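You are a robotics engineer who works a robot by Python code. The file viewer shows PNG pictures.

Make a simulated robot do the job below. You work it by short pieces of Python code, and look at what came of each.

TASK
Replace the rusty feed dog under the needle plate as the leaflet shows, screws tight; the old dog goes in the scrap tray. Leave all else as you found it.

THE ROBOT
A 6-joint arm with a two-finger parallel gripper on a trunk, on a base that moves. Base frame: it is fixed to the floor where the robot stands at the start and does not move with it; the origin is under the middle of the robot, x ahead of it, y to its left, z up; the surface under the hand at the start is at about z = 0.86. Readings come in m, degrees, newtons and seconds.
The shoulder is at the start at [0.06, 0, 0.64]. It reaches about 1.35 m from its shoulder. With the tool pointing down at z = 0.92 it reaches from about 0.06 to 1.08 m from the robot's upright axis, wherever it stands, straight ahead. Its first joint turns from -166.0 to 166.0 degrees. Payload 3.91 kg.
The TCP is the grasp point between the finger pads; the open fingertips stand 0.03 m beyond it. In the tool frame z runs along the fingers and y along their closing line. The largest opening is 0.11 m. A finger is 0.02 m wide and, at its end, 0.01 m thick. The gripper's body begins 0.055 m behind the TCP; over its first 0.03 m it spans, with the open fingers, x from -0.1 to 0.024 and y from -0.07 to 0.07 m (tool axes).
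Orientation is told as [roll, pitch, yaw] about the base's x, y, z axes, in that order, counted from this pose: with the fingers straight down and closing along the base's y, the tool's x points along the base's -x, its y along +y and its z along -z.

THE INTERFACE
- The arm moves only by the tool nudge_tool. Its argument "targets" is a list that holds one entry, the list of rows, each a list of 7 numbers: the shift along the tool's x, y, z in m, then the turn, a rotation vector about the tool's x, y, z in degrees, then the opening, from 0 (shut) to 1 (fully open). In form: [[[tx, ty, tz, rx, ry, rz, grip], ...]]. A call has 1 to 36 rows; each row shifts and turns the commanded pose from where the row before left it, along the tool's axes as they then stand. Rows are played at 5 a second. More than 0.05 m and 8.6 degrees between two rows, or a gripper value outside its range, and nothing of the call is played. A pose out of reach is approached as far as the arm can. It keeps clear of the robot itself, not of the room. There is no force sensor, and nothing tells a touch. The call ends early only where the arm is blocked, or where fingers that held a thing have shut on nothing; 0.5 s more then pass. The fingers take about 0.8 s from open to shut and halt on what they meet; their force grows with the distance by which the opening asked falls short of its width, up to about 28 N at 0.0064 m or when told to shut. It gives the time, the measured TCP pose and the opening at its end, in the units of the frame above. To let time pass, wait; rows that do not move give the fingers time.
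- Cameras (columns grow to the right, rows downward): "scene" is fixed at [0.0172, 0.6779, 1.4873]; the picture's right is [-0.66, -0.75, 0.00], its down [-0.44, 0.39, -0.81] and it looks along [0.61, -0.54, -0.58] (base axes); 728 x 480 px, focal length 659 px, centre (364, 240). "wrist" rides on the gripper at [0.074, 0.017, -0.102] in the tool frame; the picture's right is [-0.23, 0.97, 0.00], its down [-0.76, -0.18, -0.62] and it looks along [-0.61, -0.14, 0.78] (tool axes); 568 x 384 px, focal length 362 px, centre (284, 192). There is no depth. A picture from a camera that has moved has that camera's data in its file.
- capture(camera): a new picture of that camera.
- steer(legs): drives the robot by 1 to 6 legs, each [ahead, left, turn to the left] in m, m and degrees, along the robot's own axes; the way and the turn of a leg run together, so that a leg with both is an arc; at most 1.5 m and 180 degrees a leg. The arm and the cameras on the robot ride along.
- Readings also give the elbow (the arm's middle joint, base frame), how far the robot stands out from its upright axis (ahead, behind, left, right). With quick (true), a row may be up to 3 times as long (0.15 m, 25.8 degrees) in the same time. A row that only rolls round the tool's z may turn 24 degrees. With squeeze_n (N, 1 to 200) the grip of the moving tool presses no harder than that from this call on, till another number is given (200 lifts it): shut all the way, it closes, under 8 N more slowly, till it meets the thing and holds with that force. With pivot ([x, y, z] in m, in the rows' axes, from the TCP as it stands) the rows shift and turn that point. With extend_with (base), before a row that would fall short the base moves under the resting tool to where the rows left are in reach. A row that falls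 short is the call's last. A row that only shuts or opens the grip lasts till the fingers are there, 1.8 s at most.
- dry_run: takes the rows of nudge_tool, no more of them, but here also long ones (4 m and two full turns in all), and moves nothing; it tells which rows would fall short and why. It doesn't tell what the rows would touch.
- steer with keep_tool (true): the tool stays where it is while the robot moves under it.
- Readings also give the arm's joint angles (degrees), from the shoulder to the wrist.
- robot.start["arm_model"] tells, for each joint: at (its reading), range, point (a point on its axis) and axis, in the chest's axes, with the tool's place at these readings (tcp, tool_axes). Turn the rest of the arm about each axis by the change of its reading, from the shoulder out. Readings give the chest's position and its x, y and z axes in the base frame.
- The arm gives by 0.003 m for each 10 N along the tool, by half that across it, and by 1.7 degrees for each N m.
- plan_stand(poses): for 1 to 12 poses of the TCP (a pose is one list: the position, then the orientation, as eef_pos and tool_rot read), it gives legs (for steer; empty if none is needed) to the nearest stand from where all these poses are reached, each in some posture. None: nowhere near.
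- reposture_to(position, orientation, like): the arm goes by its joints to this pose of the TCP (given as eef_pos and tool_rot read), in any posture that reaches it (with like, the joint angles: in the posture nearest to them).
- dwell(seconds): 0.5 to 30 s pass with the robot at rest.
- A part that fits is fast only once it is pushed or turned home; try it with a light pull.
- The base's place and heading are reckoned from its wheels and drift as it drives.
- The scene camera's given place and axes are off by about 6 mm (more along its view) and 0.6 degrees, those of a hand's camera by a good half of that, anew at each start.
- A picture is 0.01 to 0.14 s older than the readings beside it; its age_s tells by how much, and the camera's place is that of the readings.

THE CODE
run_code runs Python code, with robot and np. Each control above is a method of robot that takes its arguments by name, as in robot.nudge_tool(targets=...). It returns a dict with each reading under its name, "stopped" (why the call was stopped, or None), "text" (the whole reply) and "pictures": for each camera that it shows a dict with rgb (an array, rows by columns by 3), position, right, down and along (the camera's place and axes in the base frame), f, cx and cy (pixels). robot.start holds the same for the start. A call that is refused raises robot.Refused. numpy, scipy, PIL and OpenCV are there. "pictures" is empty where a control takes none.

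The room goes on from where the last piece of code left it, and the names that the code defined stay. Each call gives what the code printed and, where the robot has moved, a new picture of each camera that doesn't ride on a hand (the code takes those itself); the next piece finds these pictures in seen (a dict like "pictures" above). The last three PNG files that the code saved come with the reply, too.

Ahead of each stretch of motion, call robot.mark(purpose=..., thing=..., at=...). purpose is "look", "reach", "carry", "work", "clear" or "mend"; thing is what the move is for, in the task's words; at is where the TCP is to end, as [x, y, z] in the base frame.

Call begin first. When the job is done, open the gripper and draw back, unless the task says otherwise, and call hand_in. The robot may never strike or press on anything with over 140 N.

Request:
begin()

```text
The code runs in /workdir/runs/start0.
t: 0.0
eef_pos: [0.5737, 0.3384, 1.169]
tool_rot: [-0.1, 0.2, 0.0]
grip_width: 0.11
joint angles: [-33.4, 3.6, 0.0, 75.5, -0.1, 100.8, 33.4]
elbow: [0.1311, 0.0461, 1.2297]
robot x, y, heading: [0.0017, 0.0009, -0.1]
stands out: [0.692, 0.305, 0.409, 0.305]
chest position: [0.0616, 0.0021, 0.6392]
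chest axes: [[1.0, 0.0, -0.0029], [0.0, 1.0, -0.0013], [0.0029, 0.0013, 1.0]]
at 0 s; pictures: scene
```

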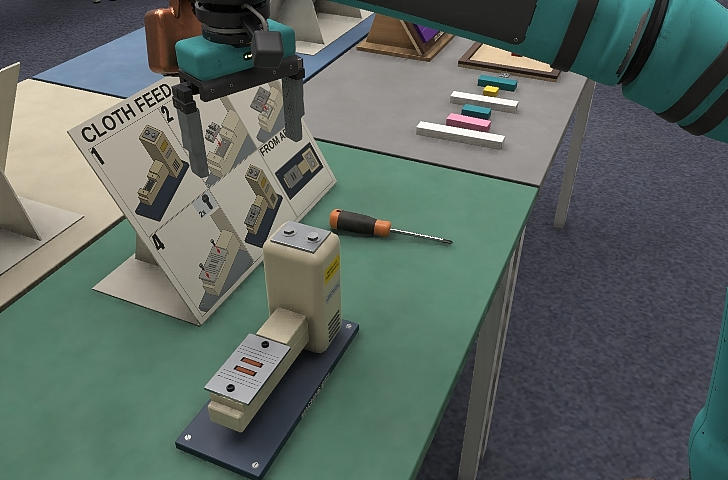

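```python
from PIL import Image
import json
print({k:v for k,v in robot.start.items() if k not in('pictures',)})
s=robot.capture(camera='scene'); w=robot.capture(camera='wrist')
print(s['text']); print(w['text'])
S=s['pictures']['scene'];W=w['pictures']['wrist']
print({k:v for k,v in S.items() if k!='rgb'});print({k:v for k,v in W.items() if k!='rgb'})
Image.fromarray(S['rgb']).resize((1456,960),Image.LANCZOS).save('s.png')
Image.fromarray(W['rgb']).resize((1420,960),Image.LANCZOS).save('w.png')
```

```text
{'stopped': None, 'text': 't: 0.0\neef_pos: [0.5737, 0.3384, 1.169]\ntool_rot: [-0.1, 0.2, 0.0]\ngrip_width: 0.11\njoint angles: [-33.4, 3.6, 0.0, 75.5, -0.1, 100.8, 33.4]\nelbow: [0.1311, 0.0461, 1.2297]\nrobot x, y, heading: [0.0017, 0.0009, -0.1]\nstands out: [0.692, 0.305, 0.409, 0.305]\nchest position: [0.0616, 0.0021, 0.6392]\nchest axes: [[1.0, 0.0, -0.0029], [0.0, 1.0, -0.0013], [0.0029, 0.0013, 1.0]]', 't': 0.0, 'eef_pos': [0.5737, 0.3384, 1.169], 'tool_rot': [-0.1, 0.2, 0.0], 'grip_width': 0.11, 'joint angles': [-33.4, 3.6, 0.0, 75.5, -0.1, 100.8, 33.4], 'elbow': [0.1311, 0.0461, 1.2297], 'robot x, y, heading': [0.0017, 0.0009, -0.1], 'stands out': [0.692, 0.305, 0.409, 0.305], 'chest position': [0.0616, 0.0021, 0.6392], 'chest axes': [[1.0, 0.0, -0.0029], [0.0, 1.0, -0.0013], [0.0029, 0.0013, 1.0]], 'arm_model': {'at': [-33.42, 3.6, 0.0, 75.48, -0.05, 100.82, 33.41], 'range': [[-164.0, 164.0], [-84.0, 118.0], [0.0, 0.0], [2.0, 147.0], [-164.0, 164.0], [-115.0, 115.0], [-172.0, 172.0]], 'point': [[-0.0014, -0.0006, -0.1493], [-0.0018, -0.0008, 0.0007], [0.007, 0.0051, 0.1782], [0.066, 0.0443, 0.5897], [0.202, 0.1341, 0.6688], [0.5068, 0.3352, 0.7404], [0.5071, 0.3353, 0.6704]], 'axis': [[0.0029, 0.0013, -1.0], [-0.5507, 0.8347, -0.0005], [0.0, 0.0, 0.0], [-0.5507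, 0.8347, -0.0005], [0.819, 0.5405, 0.1925], [-0.5506, 0.8348, -0.0014], [0.0048, 0.0015, -1.0]], 'slides': [False, False, False, False, False, False, False], 'tcp': [0.5078, 0.3355, 0.5354], 'tool_axes': [[-1.0, 0.0, -0.0048], [0.0, 1.0, 0.0015], [0.0048, 0.0015, -1.0]]}}
taken
taken
{'position': array([0.0172, 0.6779, 1.4873]), 'right': array([-0.6617, -0.7498,  0.    ]), 'down': array([-0.4378,  0.3864, -0.8118]), 'along': array([ 0.6087, -0.5371, -0.584 ]), 'f': 659.4, 'cx': 364.0, 'cy': 240.0, 'age_s': 0.03}
{'position': array([0.5005, 0.3553, 1.2715]), 'right': array([ 2.273e-01,  9.739e-01, -9.000e-04]), 'down': array([ 0.762 , -0.1773,  0.6229]), 'along': array([ 0.6064, -0.1422, -0.7824]), 'f': 361.7, 'cx': 284.0, 'cy': 192.0, 'age_s': 0.043}
at 0 s; pictures: s.png, w.png
```

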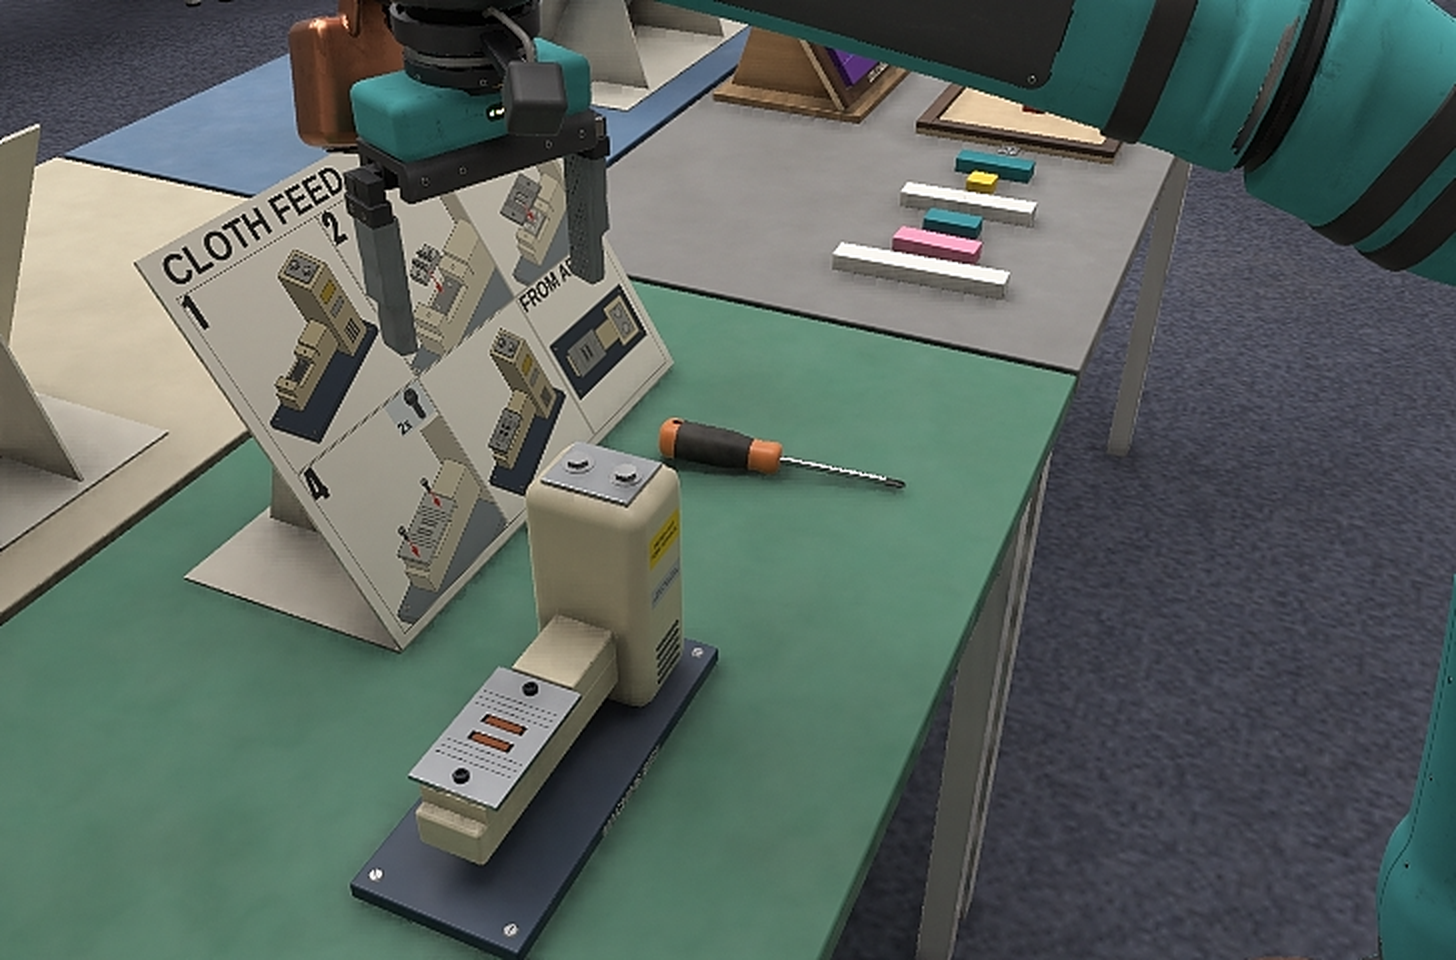

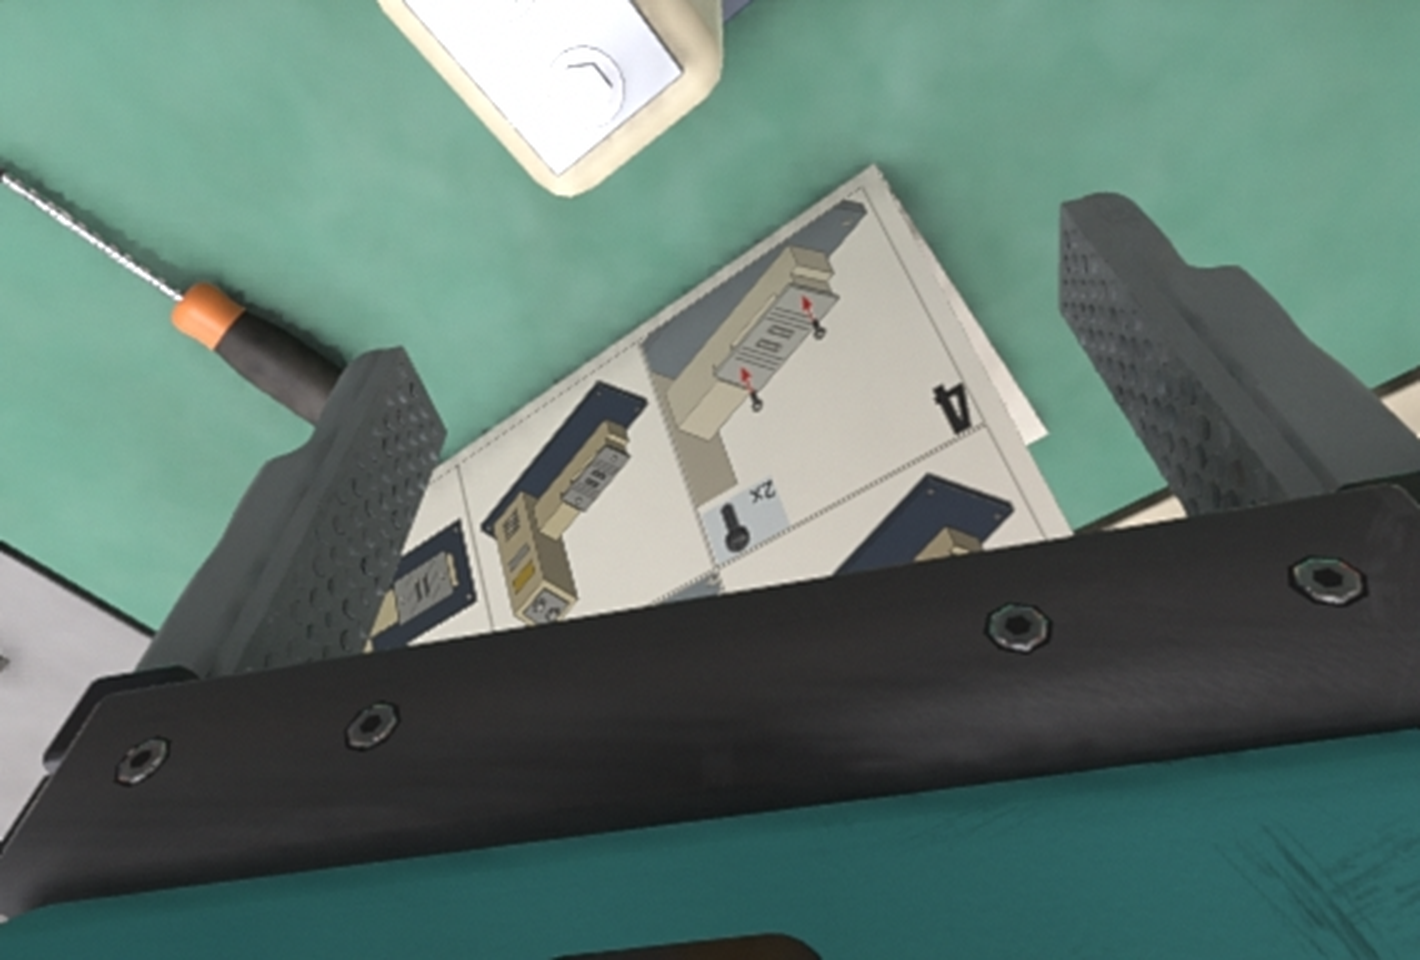

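```python
import cv2
from scipy.spatial.transform import Rotation as Rot
def ray(P,u,v):
    d=np.array(P['along'])+np.array(P['right'])*(u-P['cx'])/P['f']+np.array(P['down'])*(v-P['cy'])/P['f']
    return np.array(P['position']),d/np.linalg.norm(d)
def onz(P,u,v,z):
    o,d=ray(P,u,v); return o+d*(z-o[2])/d[2]
def proj(P,p):
    q=np.array(p)-P['position']; a=q@P['along']
    return np.array([P['cx']+P['f']*(q@P['right'])/a,P['cy']+P['f']*(q@P['down'])/a])
def crop(P,x0,y0,x1,y1,name,sc=None,grid=True):
    im=Image.fromarray(P['rgb']).crop((x0,y0,x1,y1))
    if sc is None: sc=max(1,int(1200/max(x1-x0,y1-y0)))
    a=np.array(im.resize(((x1-x0)*sc,(y1-y0)*sc),Image.BICUBIC))
    if grid:
        st=10 if sc>=5 else (20 if sc>=3 else 50)
        for x in range((x0//st+1)*st,x1,st):
            X=int((x-x0)*sc); cv2.line(a,(X,0),(X,8),(255,255,0),1); cv2.putText(a,str(x),(X-12,20),0,0.4,(255,255,0),1)
        for y in range((y0//st+1)*st,y1,st):
            Y=int((y-y0)*sc); cv2.line(a,(0,Y),(8,Y),(255,255,0),1); cv2.putText(a,str(y),(10,Y+4),0,0.4,(255,255,0),1)
    Image.fromarray(a).save(name)
np.set_printoptions(precision=4,suppress=True)
crop(S,60,70,350,330,'a.png')
crop(S,170,310,330,470,'b.png')
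for n,(u,v) in dict(b1=(176,446),b2=(262,480),b3=(359,328),leafL=(200,325),leafR=(337,183),hend=(332,221),tip=(452,243),corner=(538,187),edge=(415,480)).items(): print(n,onz(S,u,v,0.86))
for uv in [(0,480),(0,300),(0,200)]: print(onz(S,*uv,0.86))
```

```text
b1 [0.5119 0.5262 0.86  ]
b2 [0.4107 0.4778 0.86  ]
b3 [0.5203 0.2431 0.86  ]
leafL [0.6702 0.4039 0.86  ]
leafR [0.8396 0.0189 0.86  ]
hend [0.7484 0.1052 0.86  ]
tip [ 0.5705 -0.0003  0.86  ]
corner [ 0.5847 -0.2484  0.86  ]
edge [0.3012 0.3538 0.86  ]
[0.5982 0.6903 0.86  ]
[0.9079 0.594  0.86  ]
[1.1909 0.5059 0.86  ]
at 0 s; pictures: a.png, b.png
```

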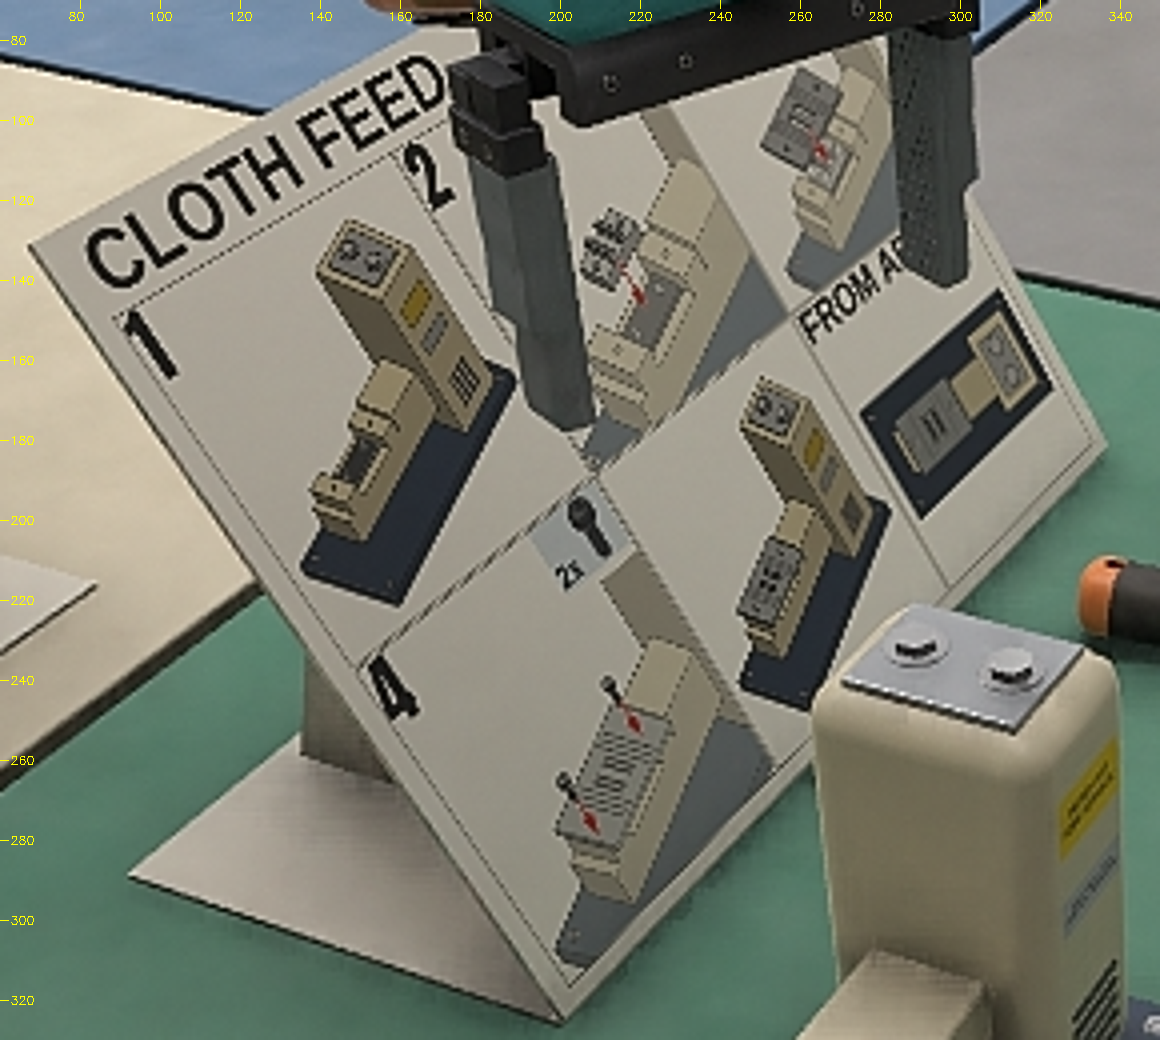

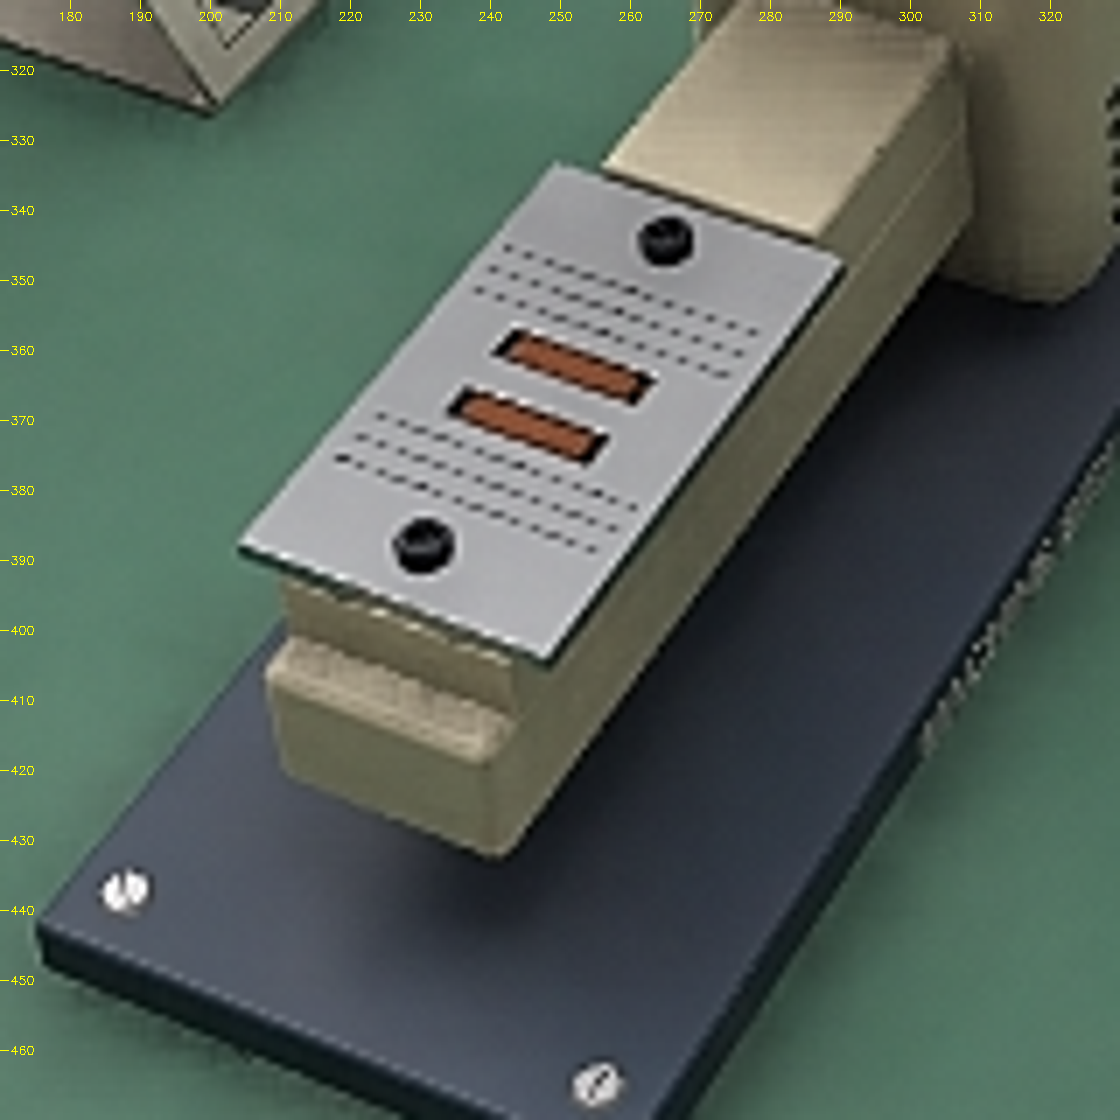

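```python
import pickle
R0=np.diag([-1.,1,-1])
def Rof(rpy): return Rot.from_euler('xyz',rpy,degrees=True).as_matrix()@R0
def rpyof(R): return Rot.from_matrix(R@R0.T).as_euler('xyz',degrees=True)
def rv(v): return Rot.from_rotvec(np.radians(v)).as_matrix()
def Rz(d): return rv([0,0,d])
TH=25.0
def T(a,b,z): return Rz(TH)@np.array([a,b,z])
def Ti(p): return Rz(-TH)@np.array(p)
st=dict(p=np.array(robot.start['eef_pos']),R=Rof(robot.start['tool_rot']),g=1.0,last=robot.start)
LOG=[]
def meas(r=None):
    r=r or st['last']; return np.array(r['eef_pos']),Rof(r['tool_rot'])
def rows_of(poses,p=None,R=None):
    p=st['p'] if p is None else p; R=st['R'] if R is None else R; rows=[]
    for (q,Q,g) in poses:
        rows.append([*map(float,R.T@(q-p)),*map(float,np.degrees(Rot.from_matrix(R.T@Q).as_rotvec())),float(np.clip(g,0,1))]); p,R=q,Q
    return rows
def seg(p0,Ra,g0,p1,Rb,g1,v=0.04,w=8.0,ease=True,n=None):
    p1=np.array(p1,float); r=Rot.from_matrix(Ra.T@Rb).as_rotvec(); d=np.linalg.norm(p1-p0); an=np.degrees(np.linalg.norm(r))
    m=max(d/v,an/w,1e-6)
    if n is None: n=int(np.ceil(m))+(1 if ease and m>1.5 else 0)
    wt=np.ones(n)
    if ease and n>2: wt[0]=wt[-1]=0.5
    s=np.cumsum(wt)/wt.sum()
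    return [(p0+(p1-p0)*t,Ra@Rot.from_rotvec(r*t).as_matrix(),g0+(g1-g0)*t) for t in s]
def path(*wps):
    p,R,g=st['p'],st['R'],st['g']; out=[]
    for w in wps:
        w=dict(w); q=np.array(w.pop('p',p),float); Q=w.pop('R',R); h=w.pop('g',g)
        out+=seg(p,R,g,q,Q,h,**w); p,R,g=q,Q,h
    return out
def play(poses,quiet=False,**kw):
    for i in range(0,len(poses),36):
        ch=poses[i:i+36]
        r=robot.nudge_tool(targets=[rows_of(ch)],**kw)
        st['p'],st['R'],st['g']=ch[-1]; st['last']=r
        LOG.append((st['p'].copy(),st['R'].copy(),{k:v for k,v in r.items() if k!='pictures'}))
        if r['stopped']:
            print('STOPPED',r['text']); break
    if not quiet: report()
    return r
def report():
    r=st['last']; p,R=meas()
    print('t',r['t'],'pos',p,'tab',Ti(p),'rot',r['tool_rot'],'grip',r['grip_width'],'\n  err mm(tab)',Ti(p-st['p'])*1000,'deg',np.degrees(Rot.from_matrix(R@st['R'].T).as_rotvec()).round(2),'j',r['joint angles'])
PICS={}
def snap(name,cam='wrist'):
    P=robot.capture(camera=cam)['pictures'][cam]; P=dict(P); P['tp'],P['tR']=meas(); P['cp'],P['cR']=st['p'].copy(),st['R'].copy(); P['gw']=st['last']['grip_width']; PICS[name]=P; return P
def show(P,name,sc=2): crop(P,0,0,P['rgb'].shape[1],P['rgb'].shape[0],name,sc)
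W['tp'],W['tR']=meas(); W['cp'],W['cR']=meas(); PICS['w0']=W; PICS['s0']=S
tgt=T(0.49,0.33,1.19)
ps=path(dict(p=tgt,R=Rof([0,0,35])))
print(robot.dry_run(targets=[rows_of(ps)])['text'])
robot.mark(purpose='look',thing='new feed dog and scrap tray',at=list(map(float,tgt)))
r=play(ps); print(r['pictures'].keys())
show(snap('w1'),'w.png'); S1=snap('s1','scene'); crop(S1,60,20,350,330,'a.png')
```

```text
every row is in reach
t 3.2 pos [0.3042 0.5037 1.1912] tab [0.4886 0.3279 1.1912] rot [0.0, 0.0, 35.1] grip 0.11 
  err mm(tab) [-1.4284 -2.0532  1.2   ] deg [ 0.  -0.   0.1] j [-64.3, -1.3, 0.0, 78.7, 0.0, 102.4, 29.3]
dict_keys([])
at 3 s; pictures: scene, w.png, a.png
```

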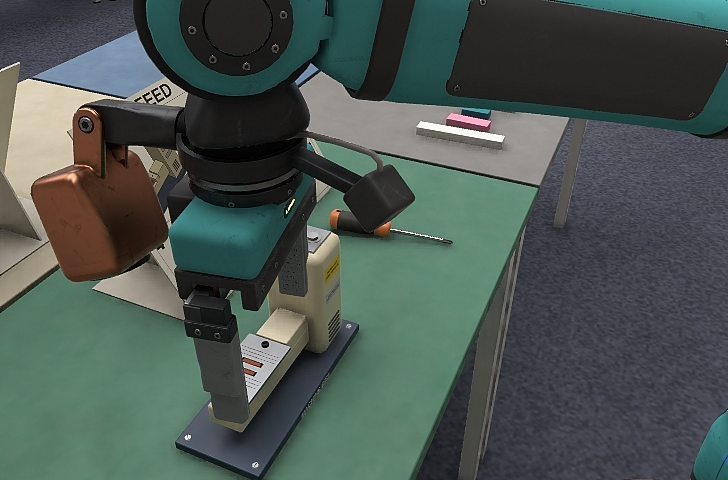

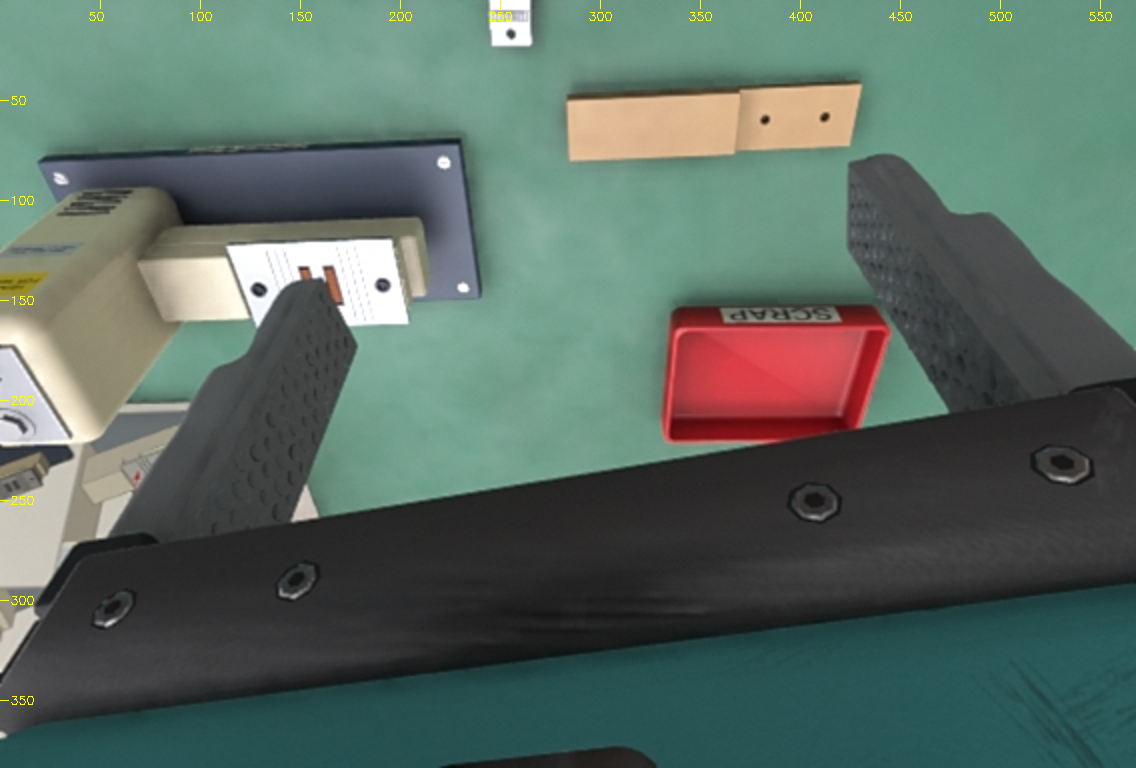

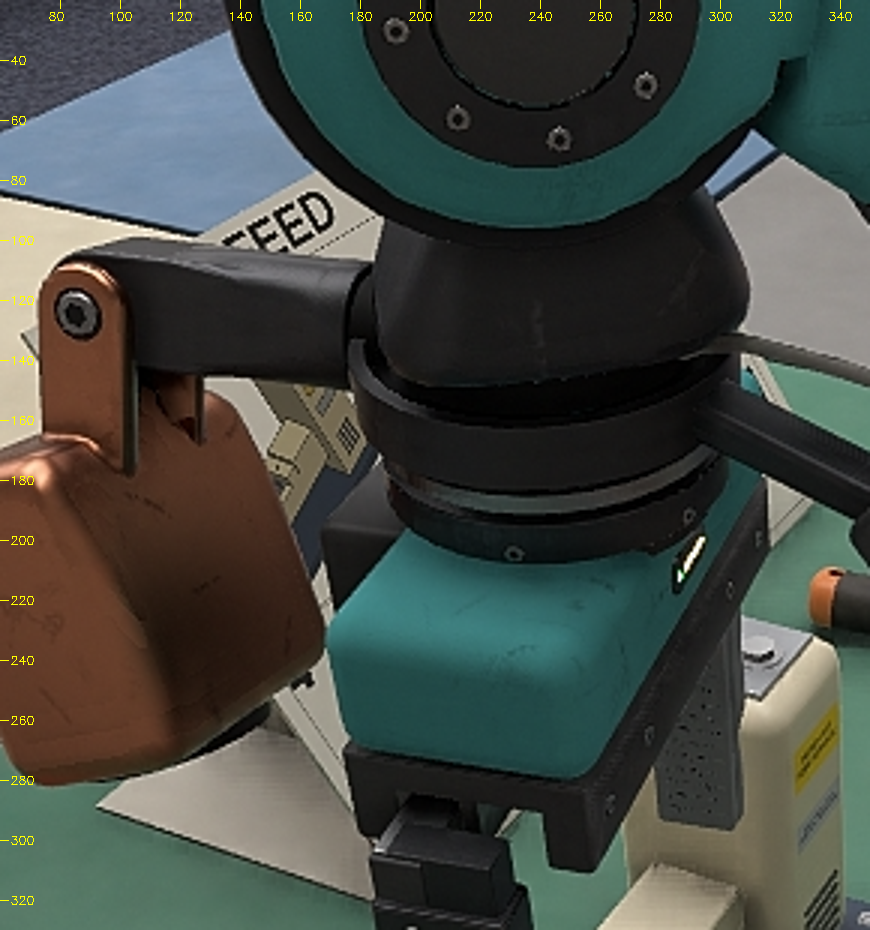

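```python
W1=PICS['w1']
crop(W1,100,100,220,180,'a.png')
crop(W1,230,0,440,100,'b.png')
crop(S,320,195,470,260,'c.png')
def tri(*obs):
    A=np.zeros((3,3));b=np.zeros(3)
    for P,u,v in obs:
        o,d=ray(P,u,v); M=np.eye(3)-np.outer(d,d); A+=M;b+=M@o
    x=np.linalg.solve(A,b); return x,[ (proj(P,x)-[u,v]).round(1) for P,u,v in obs]
for o in [((S,265,344.3),(W1,129.6,144.7)),((S,230.5,387.8),(W1,191.5,142.5)),((S,187.8,437.2),(W1,231.5,143.7)),((S,255.3,464.8),(W1,222,81.3)),((S,349,326),(W1,30,89.5))]:
    x,e=tri(*o); print(Ti(x),e)
for o in [((S,452,243),(W,-3,68)),((S,390,230),(W,72,119)),((S,270,240.5),(W,273,29)),((S,288,221),(W,223,70))]:
    x,e=tri(*o); print(Ti(x),e)
```

```text
[0.6253 0.1436 0.9339] [array([4.4, 3. ]), array([1. , 5.3])]
[0.6276 0.2147 0.9313] [array([4.4, 3.1]), array([0.7, 5.1])]
[0.6746 0.2463 0.8592] [array([4.3, 3.1]), array([0.4, 4.4])]
[0.5813 0.2503 0.8676] [array([4.7, 1.9]), array([1.3, 4.6])]
[0.5654 0.0393 0.8997] [array([4. , 0.5]), array([3.4, 4.1])]
[ 0.5163 -0.2371  0.8625] [array([-0.4,  0.3]), array([-0.7,  0.1])]
[ 0.6072 -0.2028  0.8876] [array([ 1.7, -1.2]), array([ 3.3, -0.4])]
[0.6519 0.07   1.0319] [array([ 4.5, -0.1]), array([7.9, 3.3])]
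[0.6503 0.0289 1.0354] [array([ 4.2, -0.5]), array([7.7, 2.3])]
at 3 s; pictures: a.png, b.png, c.png
```

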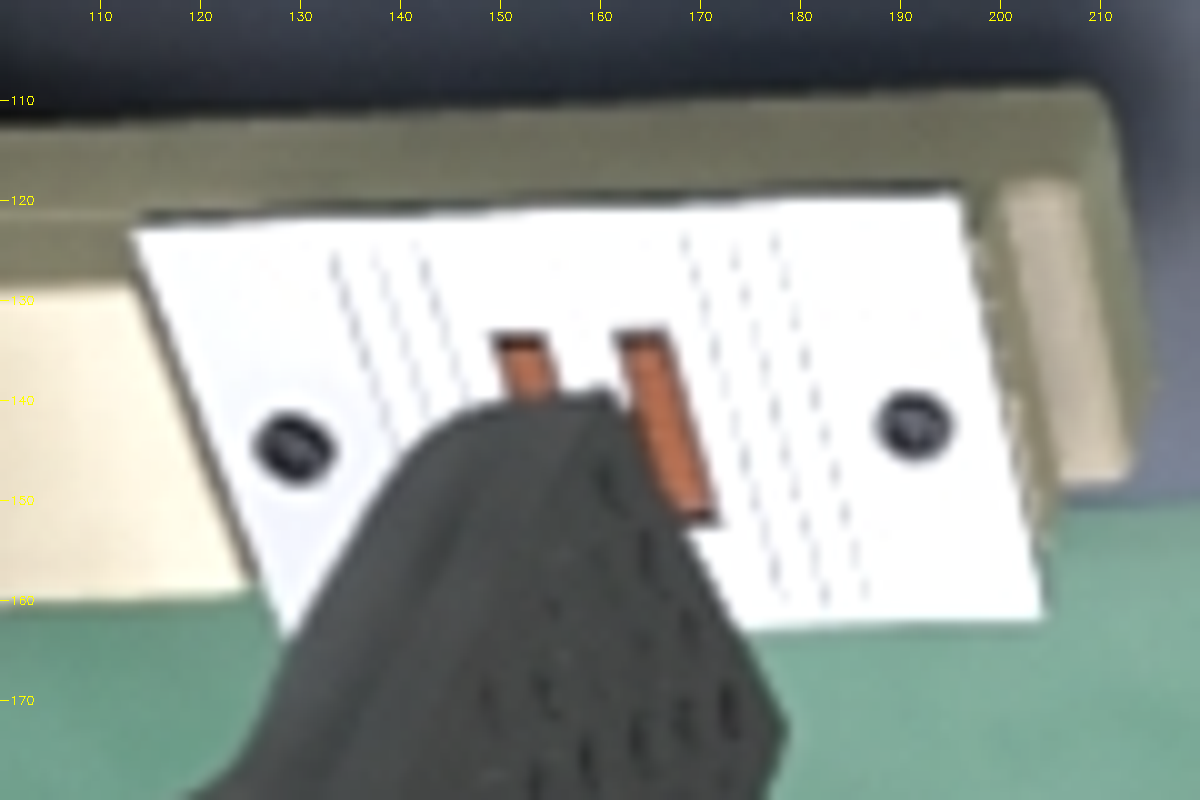

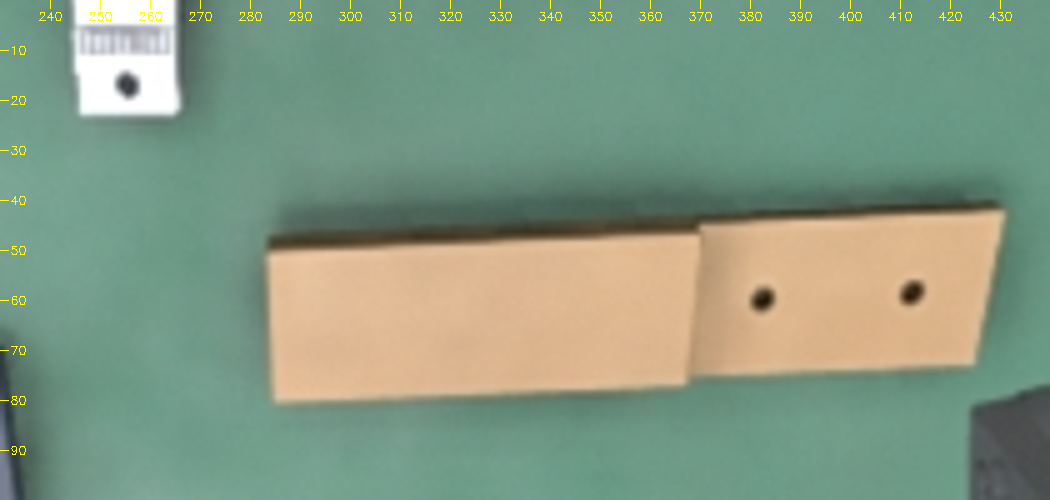

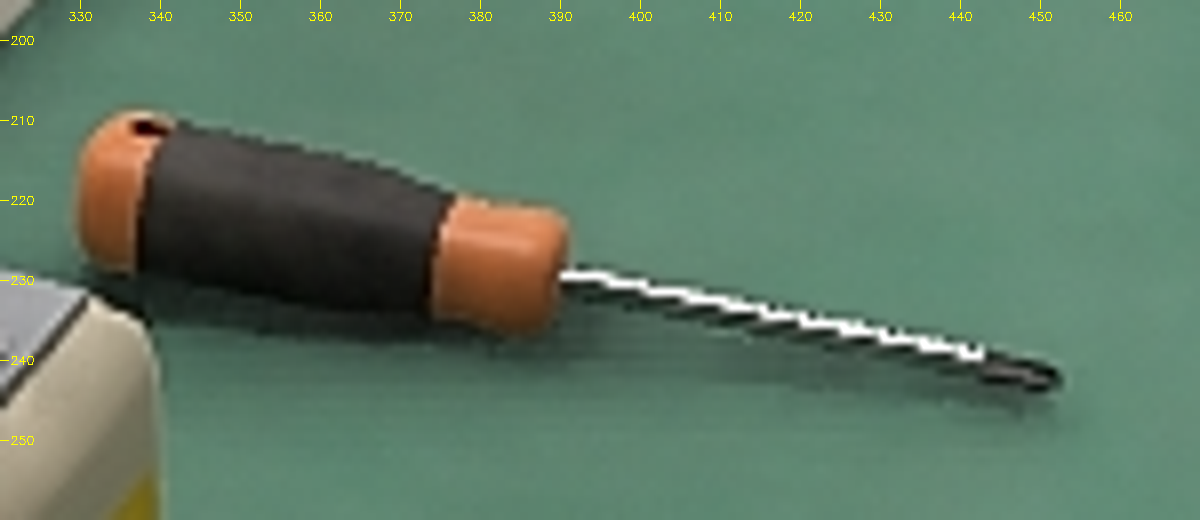

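```python
from scipy.optimize import least_squares
AM=robot.start['arm_model']; CH=np.array(robot.start['chest position']); CA=np.array(robot.start['chest axes']).T
IDX=[0,1,3,4,5,6]
def fk(q,full=False):
    M=np.eye(4); pts=[]
    for i in IDX:
        ax=np.array(AM['axis'][i]); ax/=np.linalg.norm(ax); pt=np.array(AM['point'][i]); pts.append(CH+CA@(M[:3,:3]@pt+M[:3,3]))
        Rr=rv(ax*(q[i]-AM['at'][i])); G=np.eye(4); G[:3,:3]=Rr; G[:3,3]=pt-Rr@pt; M=M@G
    p=CH+CA@(M[:3,:3]@np.array(AM['tcp'])+M[:3,3]); R=CA@M[:3,:3]@np.array(AM['tool_axes']).T
    return (p,R,pts) if full else (p,R)
def ik(p,R,q0):
    def f(x):
        q=np.zeros(7); q[IDX]=x; a,B=fk(q); return np.r_[(a-p)*5,Rot.from_matrix(B@R.T).as_rotvec()]
    s=least_squares(f,np.array(q0)[IDX],method='lm'); q=np.zeros(7); q[IDX]=s.x; return q,np.abs(s.fun).max()
def jtrace(ps,q=None,every=3):
    q=np.array(st['last']['joint angles']) if q is None else q
    for i,(p,R,g) in enumerate(ps):
        q,e=ik(p,R,q); bad=[k for k in IDX if not AM['range'][k][0]<=q[k]<=AM['range'][k][1]]
        if i%every==0 or i==len(ps)-1 or bad: print(i,Ti(p).round(3),q[IDX].round(0),'BAD' if bad or e>1e-3 else '')
    return q
for r in (robot.start,st['last']):
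    p,R=fk(r['joint angles']); print(p,rpyof(R),r['eef_pos'],r['tool_rot'],r['chest position'],r['chest axes'])
for n,(u,v) in dict(butt=(331,219),front=(389,229),tip=(452,242.5)).items(): print(n,Ti(onz(S,u,v,0.875)))
for n,(u,v) in dict(front=(73,119),tip=(0,70),mid=(130,157)).items(): print(n,Ti(onz(W,u,v,0.875)))
def Rt(yaw,tilt=0,flip=False):
    # yaw in table frame of direction the tool leans toward; tilt from vertical
    return Rz(TH+yaw)@rv([0,-tilt,0])@(Rz(180) if flip else np.eye(3))@R0
for flip in (False,True):
    print('flip',flip)
    if flip: ps=path(dict(p=T(.66,-.19,.90),R=Rt(10)),dict(p=T(.55,-.25,.93),R=Rt(-80)),dict(p=T(.46,-.33,.893),R=Rt(10,0,True)),dict(p=T(.44,-.33,.875),R=Rt(10,90,True)),dict(p=T(.44,-.33,1.0)),dict(p=T(.62,.21,1.15),R=Rt(10,0,True)))
    else: ps=path(dict(p=T(.6,0.1,1.15),R=Rt(-80)),dict(p=T(.66,-.19,.90),R=Rt(-170)),dict(p=T(.55,-.25,.93),R=Rt(-80)),dict(p=T(.46,-.33,.893),R=Rt(10)),dict(p=T(.44,-.33,.875),R=Rt(10,90)),dict(p=T(.44,-.33,1.0)),dict(p=T(.62,.21,1.15),R=Rt(10,0)))
    jtrace(ps,every=4)
```

```text
[0.5712 0.338  1.1725] [-0.0295 -0.1359 -0.0193] [0.5737, 0.3384, 1.169] [-0.1, 0.2, 0.0] [0.0616, 0.0021, 0.6392] [[1.0, 0.0, -0.0029], [0.0, 1.0, -0.0013], [0.0029, 0.0013, 1.0]]
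[0.3016 0.5036 1.1931] [ 0.0953 -0.1726 34.9993] [0.3042, 0.5037, 1.1912] [0.0, 0.0, 35.1] [0.0617, 0.0016, 0.6385] [[1.0, 0.0, -0.0017], [0.0, 1.0, -0.0016], [0.0017, 0.0016, 1.0]]
butt [ 0.7167 -0.2058  0.875 ]
front [ 0.6175 -0.2173  0.875 ]
tip [ 0.5122 -0.2224  0.875 ]
front [ 0.6059 -0.2157  0.875 ]
tip [ 0.5226 -0.2253  0.875 ]
mid [ 0.6824 -0.2065  0.875 ]
flip False
0 [0.495 0.32  1.188] [-63.  -1.  79.   0. 102.  32.] 
4 [0.531 0.244 1.175] [-54.  -3.  82.   0. 101.  53.] 
8 [0.568 0.167 1.162] [-45.  -3.  84.   0.  99.  74.] 
12 [0.6  0.1  1.15] [-38.  -2.  84.   0.  98.  93.] 
16 [0.618 0.015 1.077] [-29.  -3.  93.   0.  90. 110.] 
20 [ 0.638 -0.081  0.994] [-19.  -1.  99.   0.  82. 131.] 
24 [ 0.658 -0.178  0.91 ] [-11.   4. 103.   0.  73. 152.] 
28 [ 0.637 -0.203  0.906] [ -8.   3. 105.   0.  73. 134.] 
32 [ 0.6   -0.223  0.916] [ -5.  -0. 107.   0.  73. 101.] 
36 [ 0.564 -0.243  0.926] [ -2.  -3. 109.   0.  74.  68.] 
40 [ 0.539 -0.26   0.925] [  1.  -5. 110.   0.  74.  43.] 
44 [ 0.509 -0.287  0.913] [  5.  -6. 113.   0.  73.   9.] 
48 [ 0.479 -0.313  0.901] [  9.  -6. 115.   0.  72. -26.] 
52 [ 0.459 -0.33   0.892] [ 13.  -8. 117.   3.  68. -49.] 
56 [ 0.453 -0.33   0.886] [ 24. -13. 126.  36.  54. -77.] 
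60 [ 0.446 -0.33   0.88 ] [  33.  -13.  136.   77.   59. -114.] 
64 [ 0.44  -0.33   0.875] [  37.   -7.  143.  103.   77. -137.] 
68 [ 0.44  -0.33   0.984] [  37.  -15.  136.  100.   74. -122.] 
72 [ 0.47  -0.24   1.025] [  24.  -24.  132.   83.   56. -101.] 
76 [ 0.518 -0.096  1.065] [ -7. -27. 121.  32.  43. -43.] 
80 [0.566 0.048 1.105] [-33. -16. 104.   1.  65.  -3.] 
84 [0.614 0.192 1.145] [-46.   1.  82.  -1.  95.  11.] 
85 [0.62 0.21 1.15] [-48.   3.  79.   0.  98.  13.] 
flip True
0 [0.495 0.314 1.181] [-62.  -2.  81.   0. 101.  27.] 
4 [0.538 0.184 1.108] [-48.  -6.  93.   0.  93.  13.] 
8 [0.58  0.054 1.036] [-33.  -6. 100.   0.  86.  -2.] 
12 [ 0.623 -0.076  0.963] [-20.  -2. 104.   0.  78. -15.] 
16 [ 0.66 -0.19  0.9 ] [-10.   4. 103.   0.  72. -25.] 
20 [ 0.628 -0.208  0.909] [ -7.   2. 105.   0.  73.  -1.] 
24 [ 0.591 -0.228  0.919] [ -4.  -1. 107.   0.  74.  25.] 
28 [ 0.555 -0.248  0.929] [ -1.  -4. 109.   0.  75.  52.] 
32 [ 0.531 -0.267  0.922] [  2.  -5. 111.   0.  74.  72.] 
36 [ 0.501 -0.293  0.91 ] [  6.  -6. 113.   0.  73.  98.] 
40 [ 0.471 -0.32   0.898] [ 10.  -7. 115.   0.  71. 123.] 
44 [ 0.458 -0.33   0.891] [ 16.  -9. 119.  10.  64. 125.] 
48 [ 0.451 -0.33   0.885] [ 26. -14. 128.  46.  53.  94.] 
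52 [ 0.444 -0.33   0.879] [ 35. -12. 138.  86.  63.  58.] 
56 [ 0.44  -0.33   0.891] [ 37.  -8. 142. 103.  77.  45.] 
60 [ 0.44 -0.33  1.  ] [ 37. -16. 134.  99.  74.  60.] 
64 [ 0.482 -0.204  1.035] [ 17. -26. 130.  74.  50.  90.] 
68 [ 0.53  -0.06   1.075] [-15. -25. 118.  20.  46. 151.] 
71 [0.566 0.048 1.105] [-33. -16. 104.   1.  65. 177.] BAD
72 [0.578 0.084 1.115] [-37. -12.  99.  -1.  72. 182.] BAD
73 [0.59  0.12  1.125] [-41.  -8.  94.  -1.  80. 186.] BAD
74 [0.602 0.156 1.135] [-44.  -4.  88.  -1.  87. 189.] BAD
75 [0.614 0.192 1.145] [-46.   1.  82.  -1.  95. 191.] BAD
76 [0.62 0.21 1.15] [-47.   3.  79.   0.  98. 192.] BAD
at 3 s; pictures: none, as the robot has not moved
```

```python
def overlay(P,lines,name,box=None,sc=2):
    x0,y0,x1,y1=box or (0,0,P['rgb'].shape[1],P['rgb'].shape[0])
    a=np.array(Image.fromarray(P['rgb']).crop((x0,y0,x1,y1)).resize(((x1-x0)*sc,(y1-y0)*sc),Image.BICUBIC))
    for L in lines:
        pts=np.array([(proj(P,p)-[x0,y0])*sc for p in L])
        if len(L)==1: cv2.drawMarker(a,tuple(map(int,pts[0].round())),(255,0,255),0,10,1)
        else: cv2.polylines(a,[pts.round().astype(np.int32)],False,(255,0,255),1,cv2.LINE_AA)
    Image.fromarray(a).save(name)
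p,R=meas()
L=[[p+R@[x,0,z] for z in (0.03,-0.2)] for x in (-0.15,-0.1,-0.05,0,0.05,0.1)]+[[p+R@[x,0,z] for x in (-0.15,0.1)] for z in (0.03,0,-0.055,-0.1,-0.15,-0.2)]
overlay(S1,L,'a.png')
# leaflet plane
A=Ti(onz(S,200,325,0.86));B=Ti(onz(S,337,183,0.86));print(A,B)
for z in (1.0,1.05,1.08,1.1,1.12): print(Ti(onz(S,67,131,z)))
for uv in ((538,187),(500,277),(460,373),(416,479)): print(Ti(onz(S,*uv,0.86)))
crop(S,400,150,600,400,'b.png')
```

```text
[0.7781 0.0828 0.86  ] [ 0.7689 -0.3377  0.86  ]
[ 1.1429 -0.0996  1.    ]
[ 1.0566 -0.0271  1.05  ]
[1.0049 0.0164 1.08  ]
[0.9703 0.0454 1.1   ]
[0.9358 0.0744 1.12  ]
[ 0.4249 -0.4722  0.86  ]
[ 0.4242 -0.1865  0.86  ]
[0.423  0.0247 0.86  ]
[0.4219 0.1917 0.86  ]
at 3 s; pictures: a.png, b.png
```

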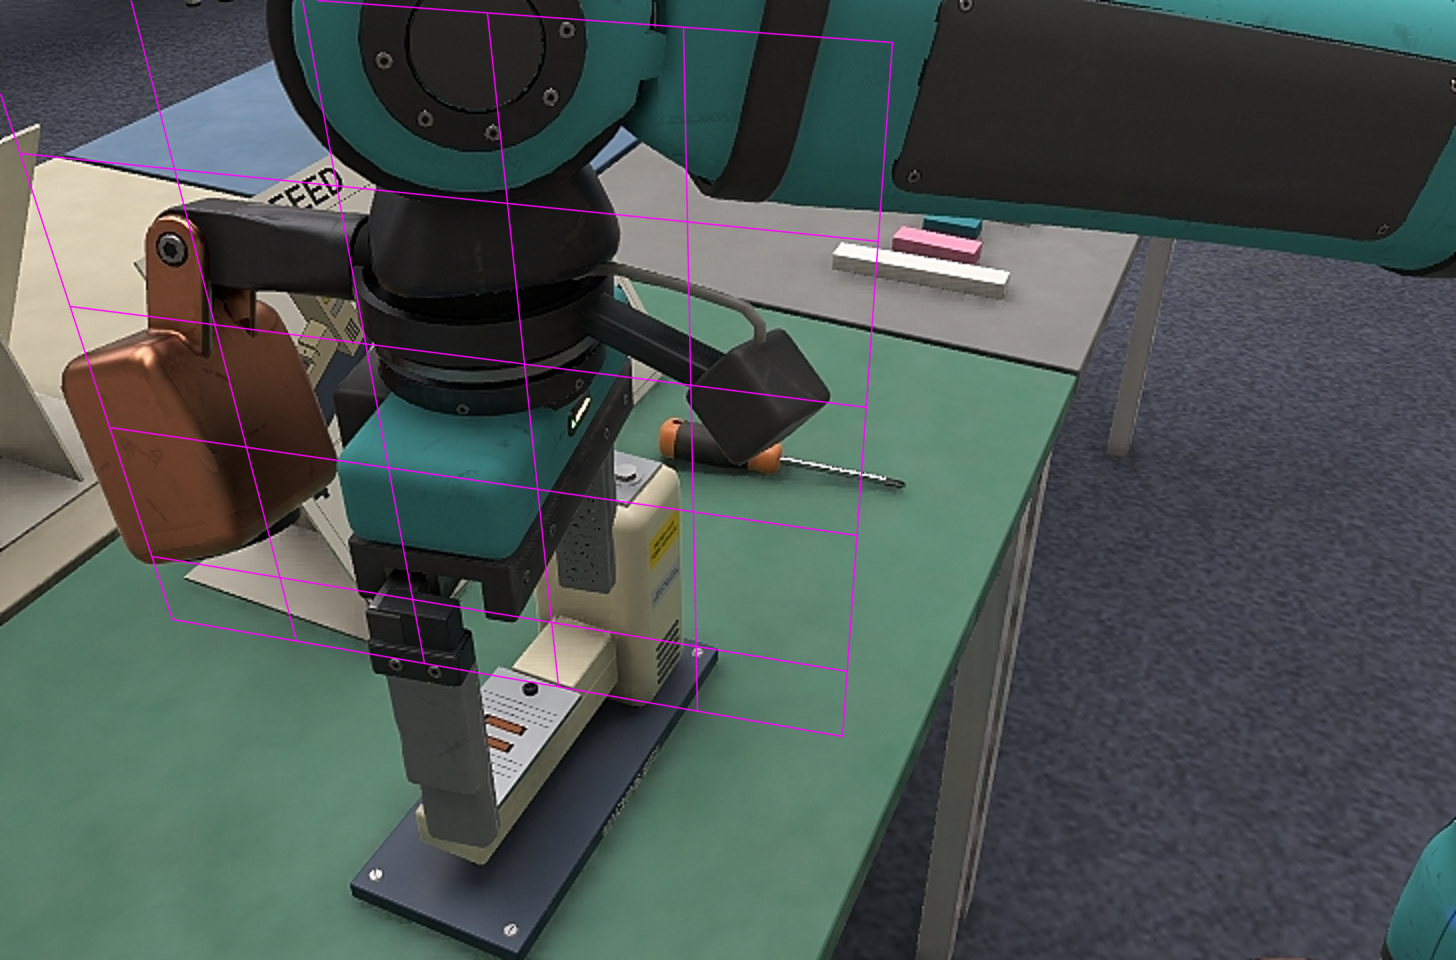

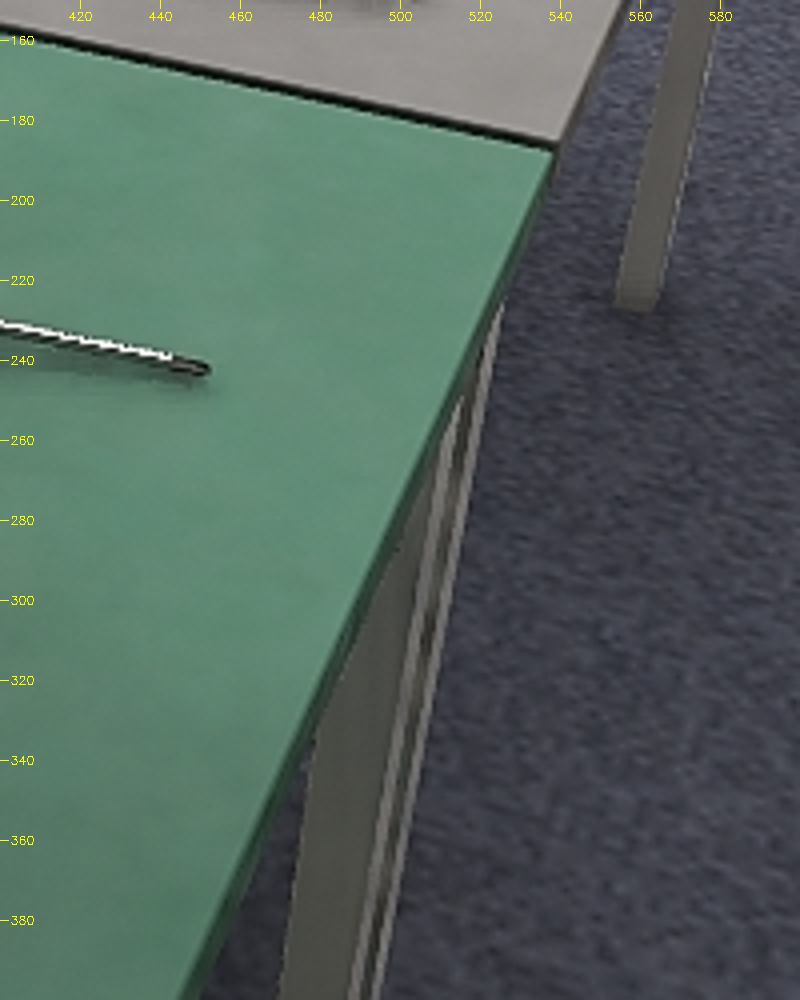

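```python
from scipy.ndimage import uniform_filter1d
def flow(*wps,v=0.045,w=8.2,blend=1.5):
    # smooth path through waypoints, corners rounded, eased ends
    p,R,g=st['p'],st['R'],st['g']; Ps=[p];Qs=[Rot.from_matrix(R).as_quat()];Gs=[g];K=20
    for wp in wps:
        q=np.array(wp.get('p',p),float);Q=wp.get('R',R);h=wp.get('g',g)
        r=Rot.from_matrix(R.T@Q).as_rotvec()
        m=max(np.linalg.norm(q-p)/wp.get('v',v),np.degrees(np.linalg.norm(r))/wp.get('w',w),0.2); n=int(np.ceil(m*K))
        for t in np.arange(1,n+1)/n:
            Ps.append(p+(q-p)*t); qq=Rot.from_matrix(R@Rot.from_rotvec(r*t).as_matrix()).as_quat(); Qs.append(qq if qq@Qs[-1]>0 else -qq); Gs.append(g+(h-g)*t)
        p,R,g=q,Q,h
    X=np.c_[np.array(Ps),np.array(Qs),np.array(Gs)]; b=int(blend*K)//2*2+1
    X=np.r_[np.repeat(X[:1],b//2,0),X,np.repeat(X[-1:],b//2,0)]; X=uniform_filter1d(X,b,axis=0,mode='nearest')
    n=int(np.ceil((len(X)-1)/K)); ts=np.linspace(0,len(X)-1,n+1)[1:]
    Y=np.array([np.interp(ts,np.arange(len(X)),X[:,k]) for k in range(8)]).T
    out=[(y[:3],Rot.from_quat(y[3:7]).as_matrix(),y[7]) for y in Y]; out[-1]=(p,R,g); return out
def mark(purpose,thing,at): robot.mark(purpose=purpose,thing=thing,at=[round(float(x),4) for x in at])
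mark('reach','screwdriver',T(0.667,-0.21,0.895))
play(flow(dict(p=T(0.57,0.15,1.11),R=Rt(7),g=0.9)))
show(snap('w2'),'a.png'); snap('s2','scene')
play(flow(dict(p=T(0.63,-0.10,1.09),R=Rt(5),g=0.8),dict(p=T(0.655,-0.21,0.98),R=Rt(5),g=0.65)))
show(snap('w3'),'b.png'); show(snap('s3','scene'),'c.png')
```

```text
t 5.0 pos [0.4533 0.3754 1.1116] tab [0.5695 0.1487 1.1116] rot [0.0, -0.3, 32.2] grip 0.0998 
  err mm(tab) [-0.5198 -1.3449  1.6   ] deg [ 0.16 -0.25  0.2 ] j [-43.8, -4.8, 0.0, 90.8, -0.1, 93.6, 11.7]
t 8.4 pos [0.6831 0.0848 0.9833] tab [ 0.6549 -0.2118  0.9833] rot [-0.2, -0.3, 29.9] grip 0.0727 
  err mm(tab) [-0.0631 -1.8356  3.3   ] deg [-0.02 -0.36 -0.1 ] j [-7.8, 2.8, 0.0, 95.9, 0.0, 80.7, -22.1]
at 8 s; pictures: scene, a.png, b.png, c.png
```

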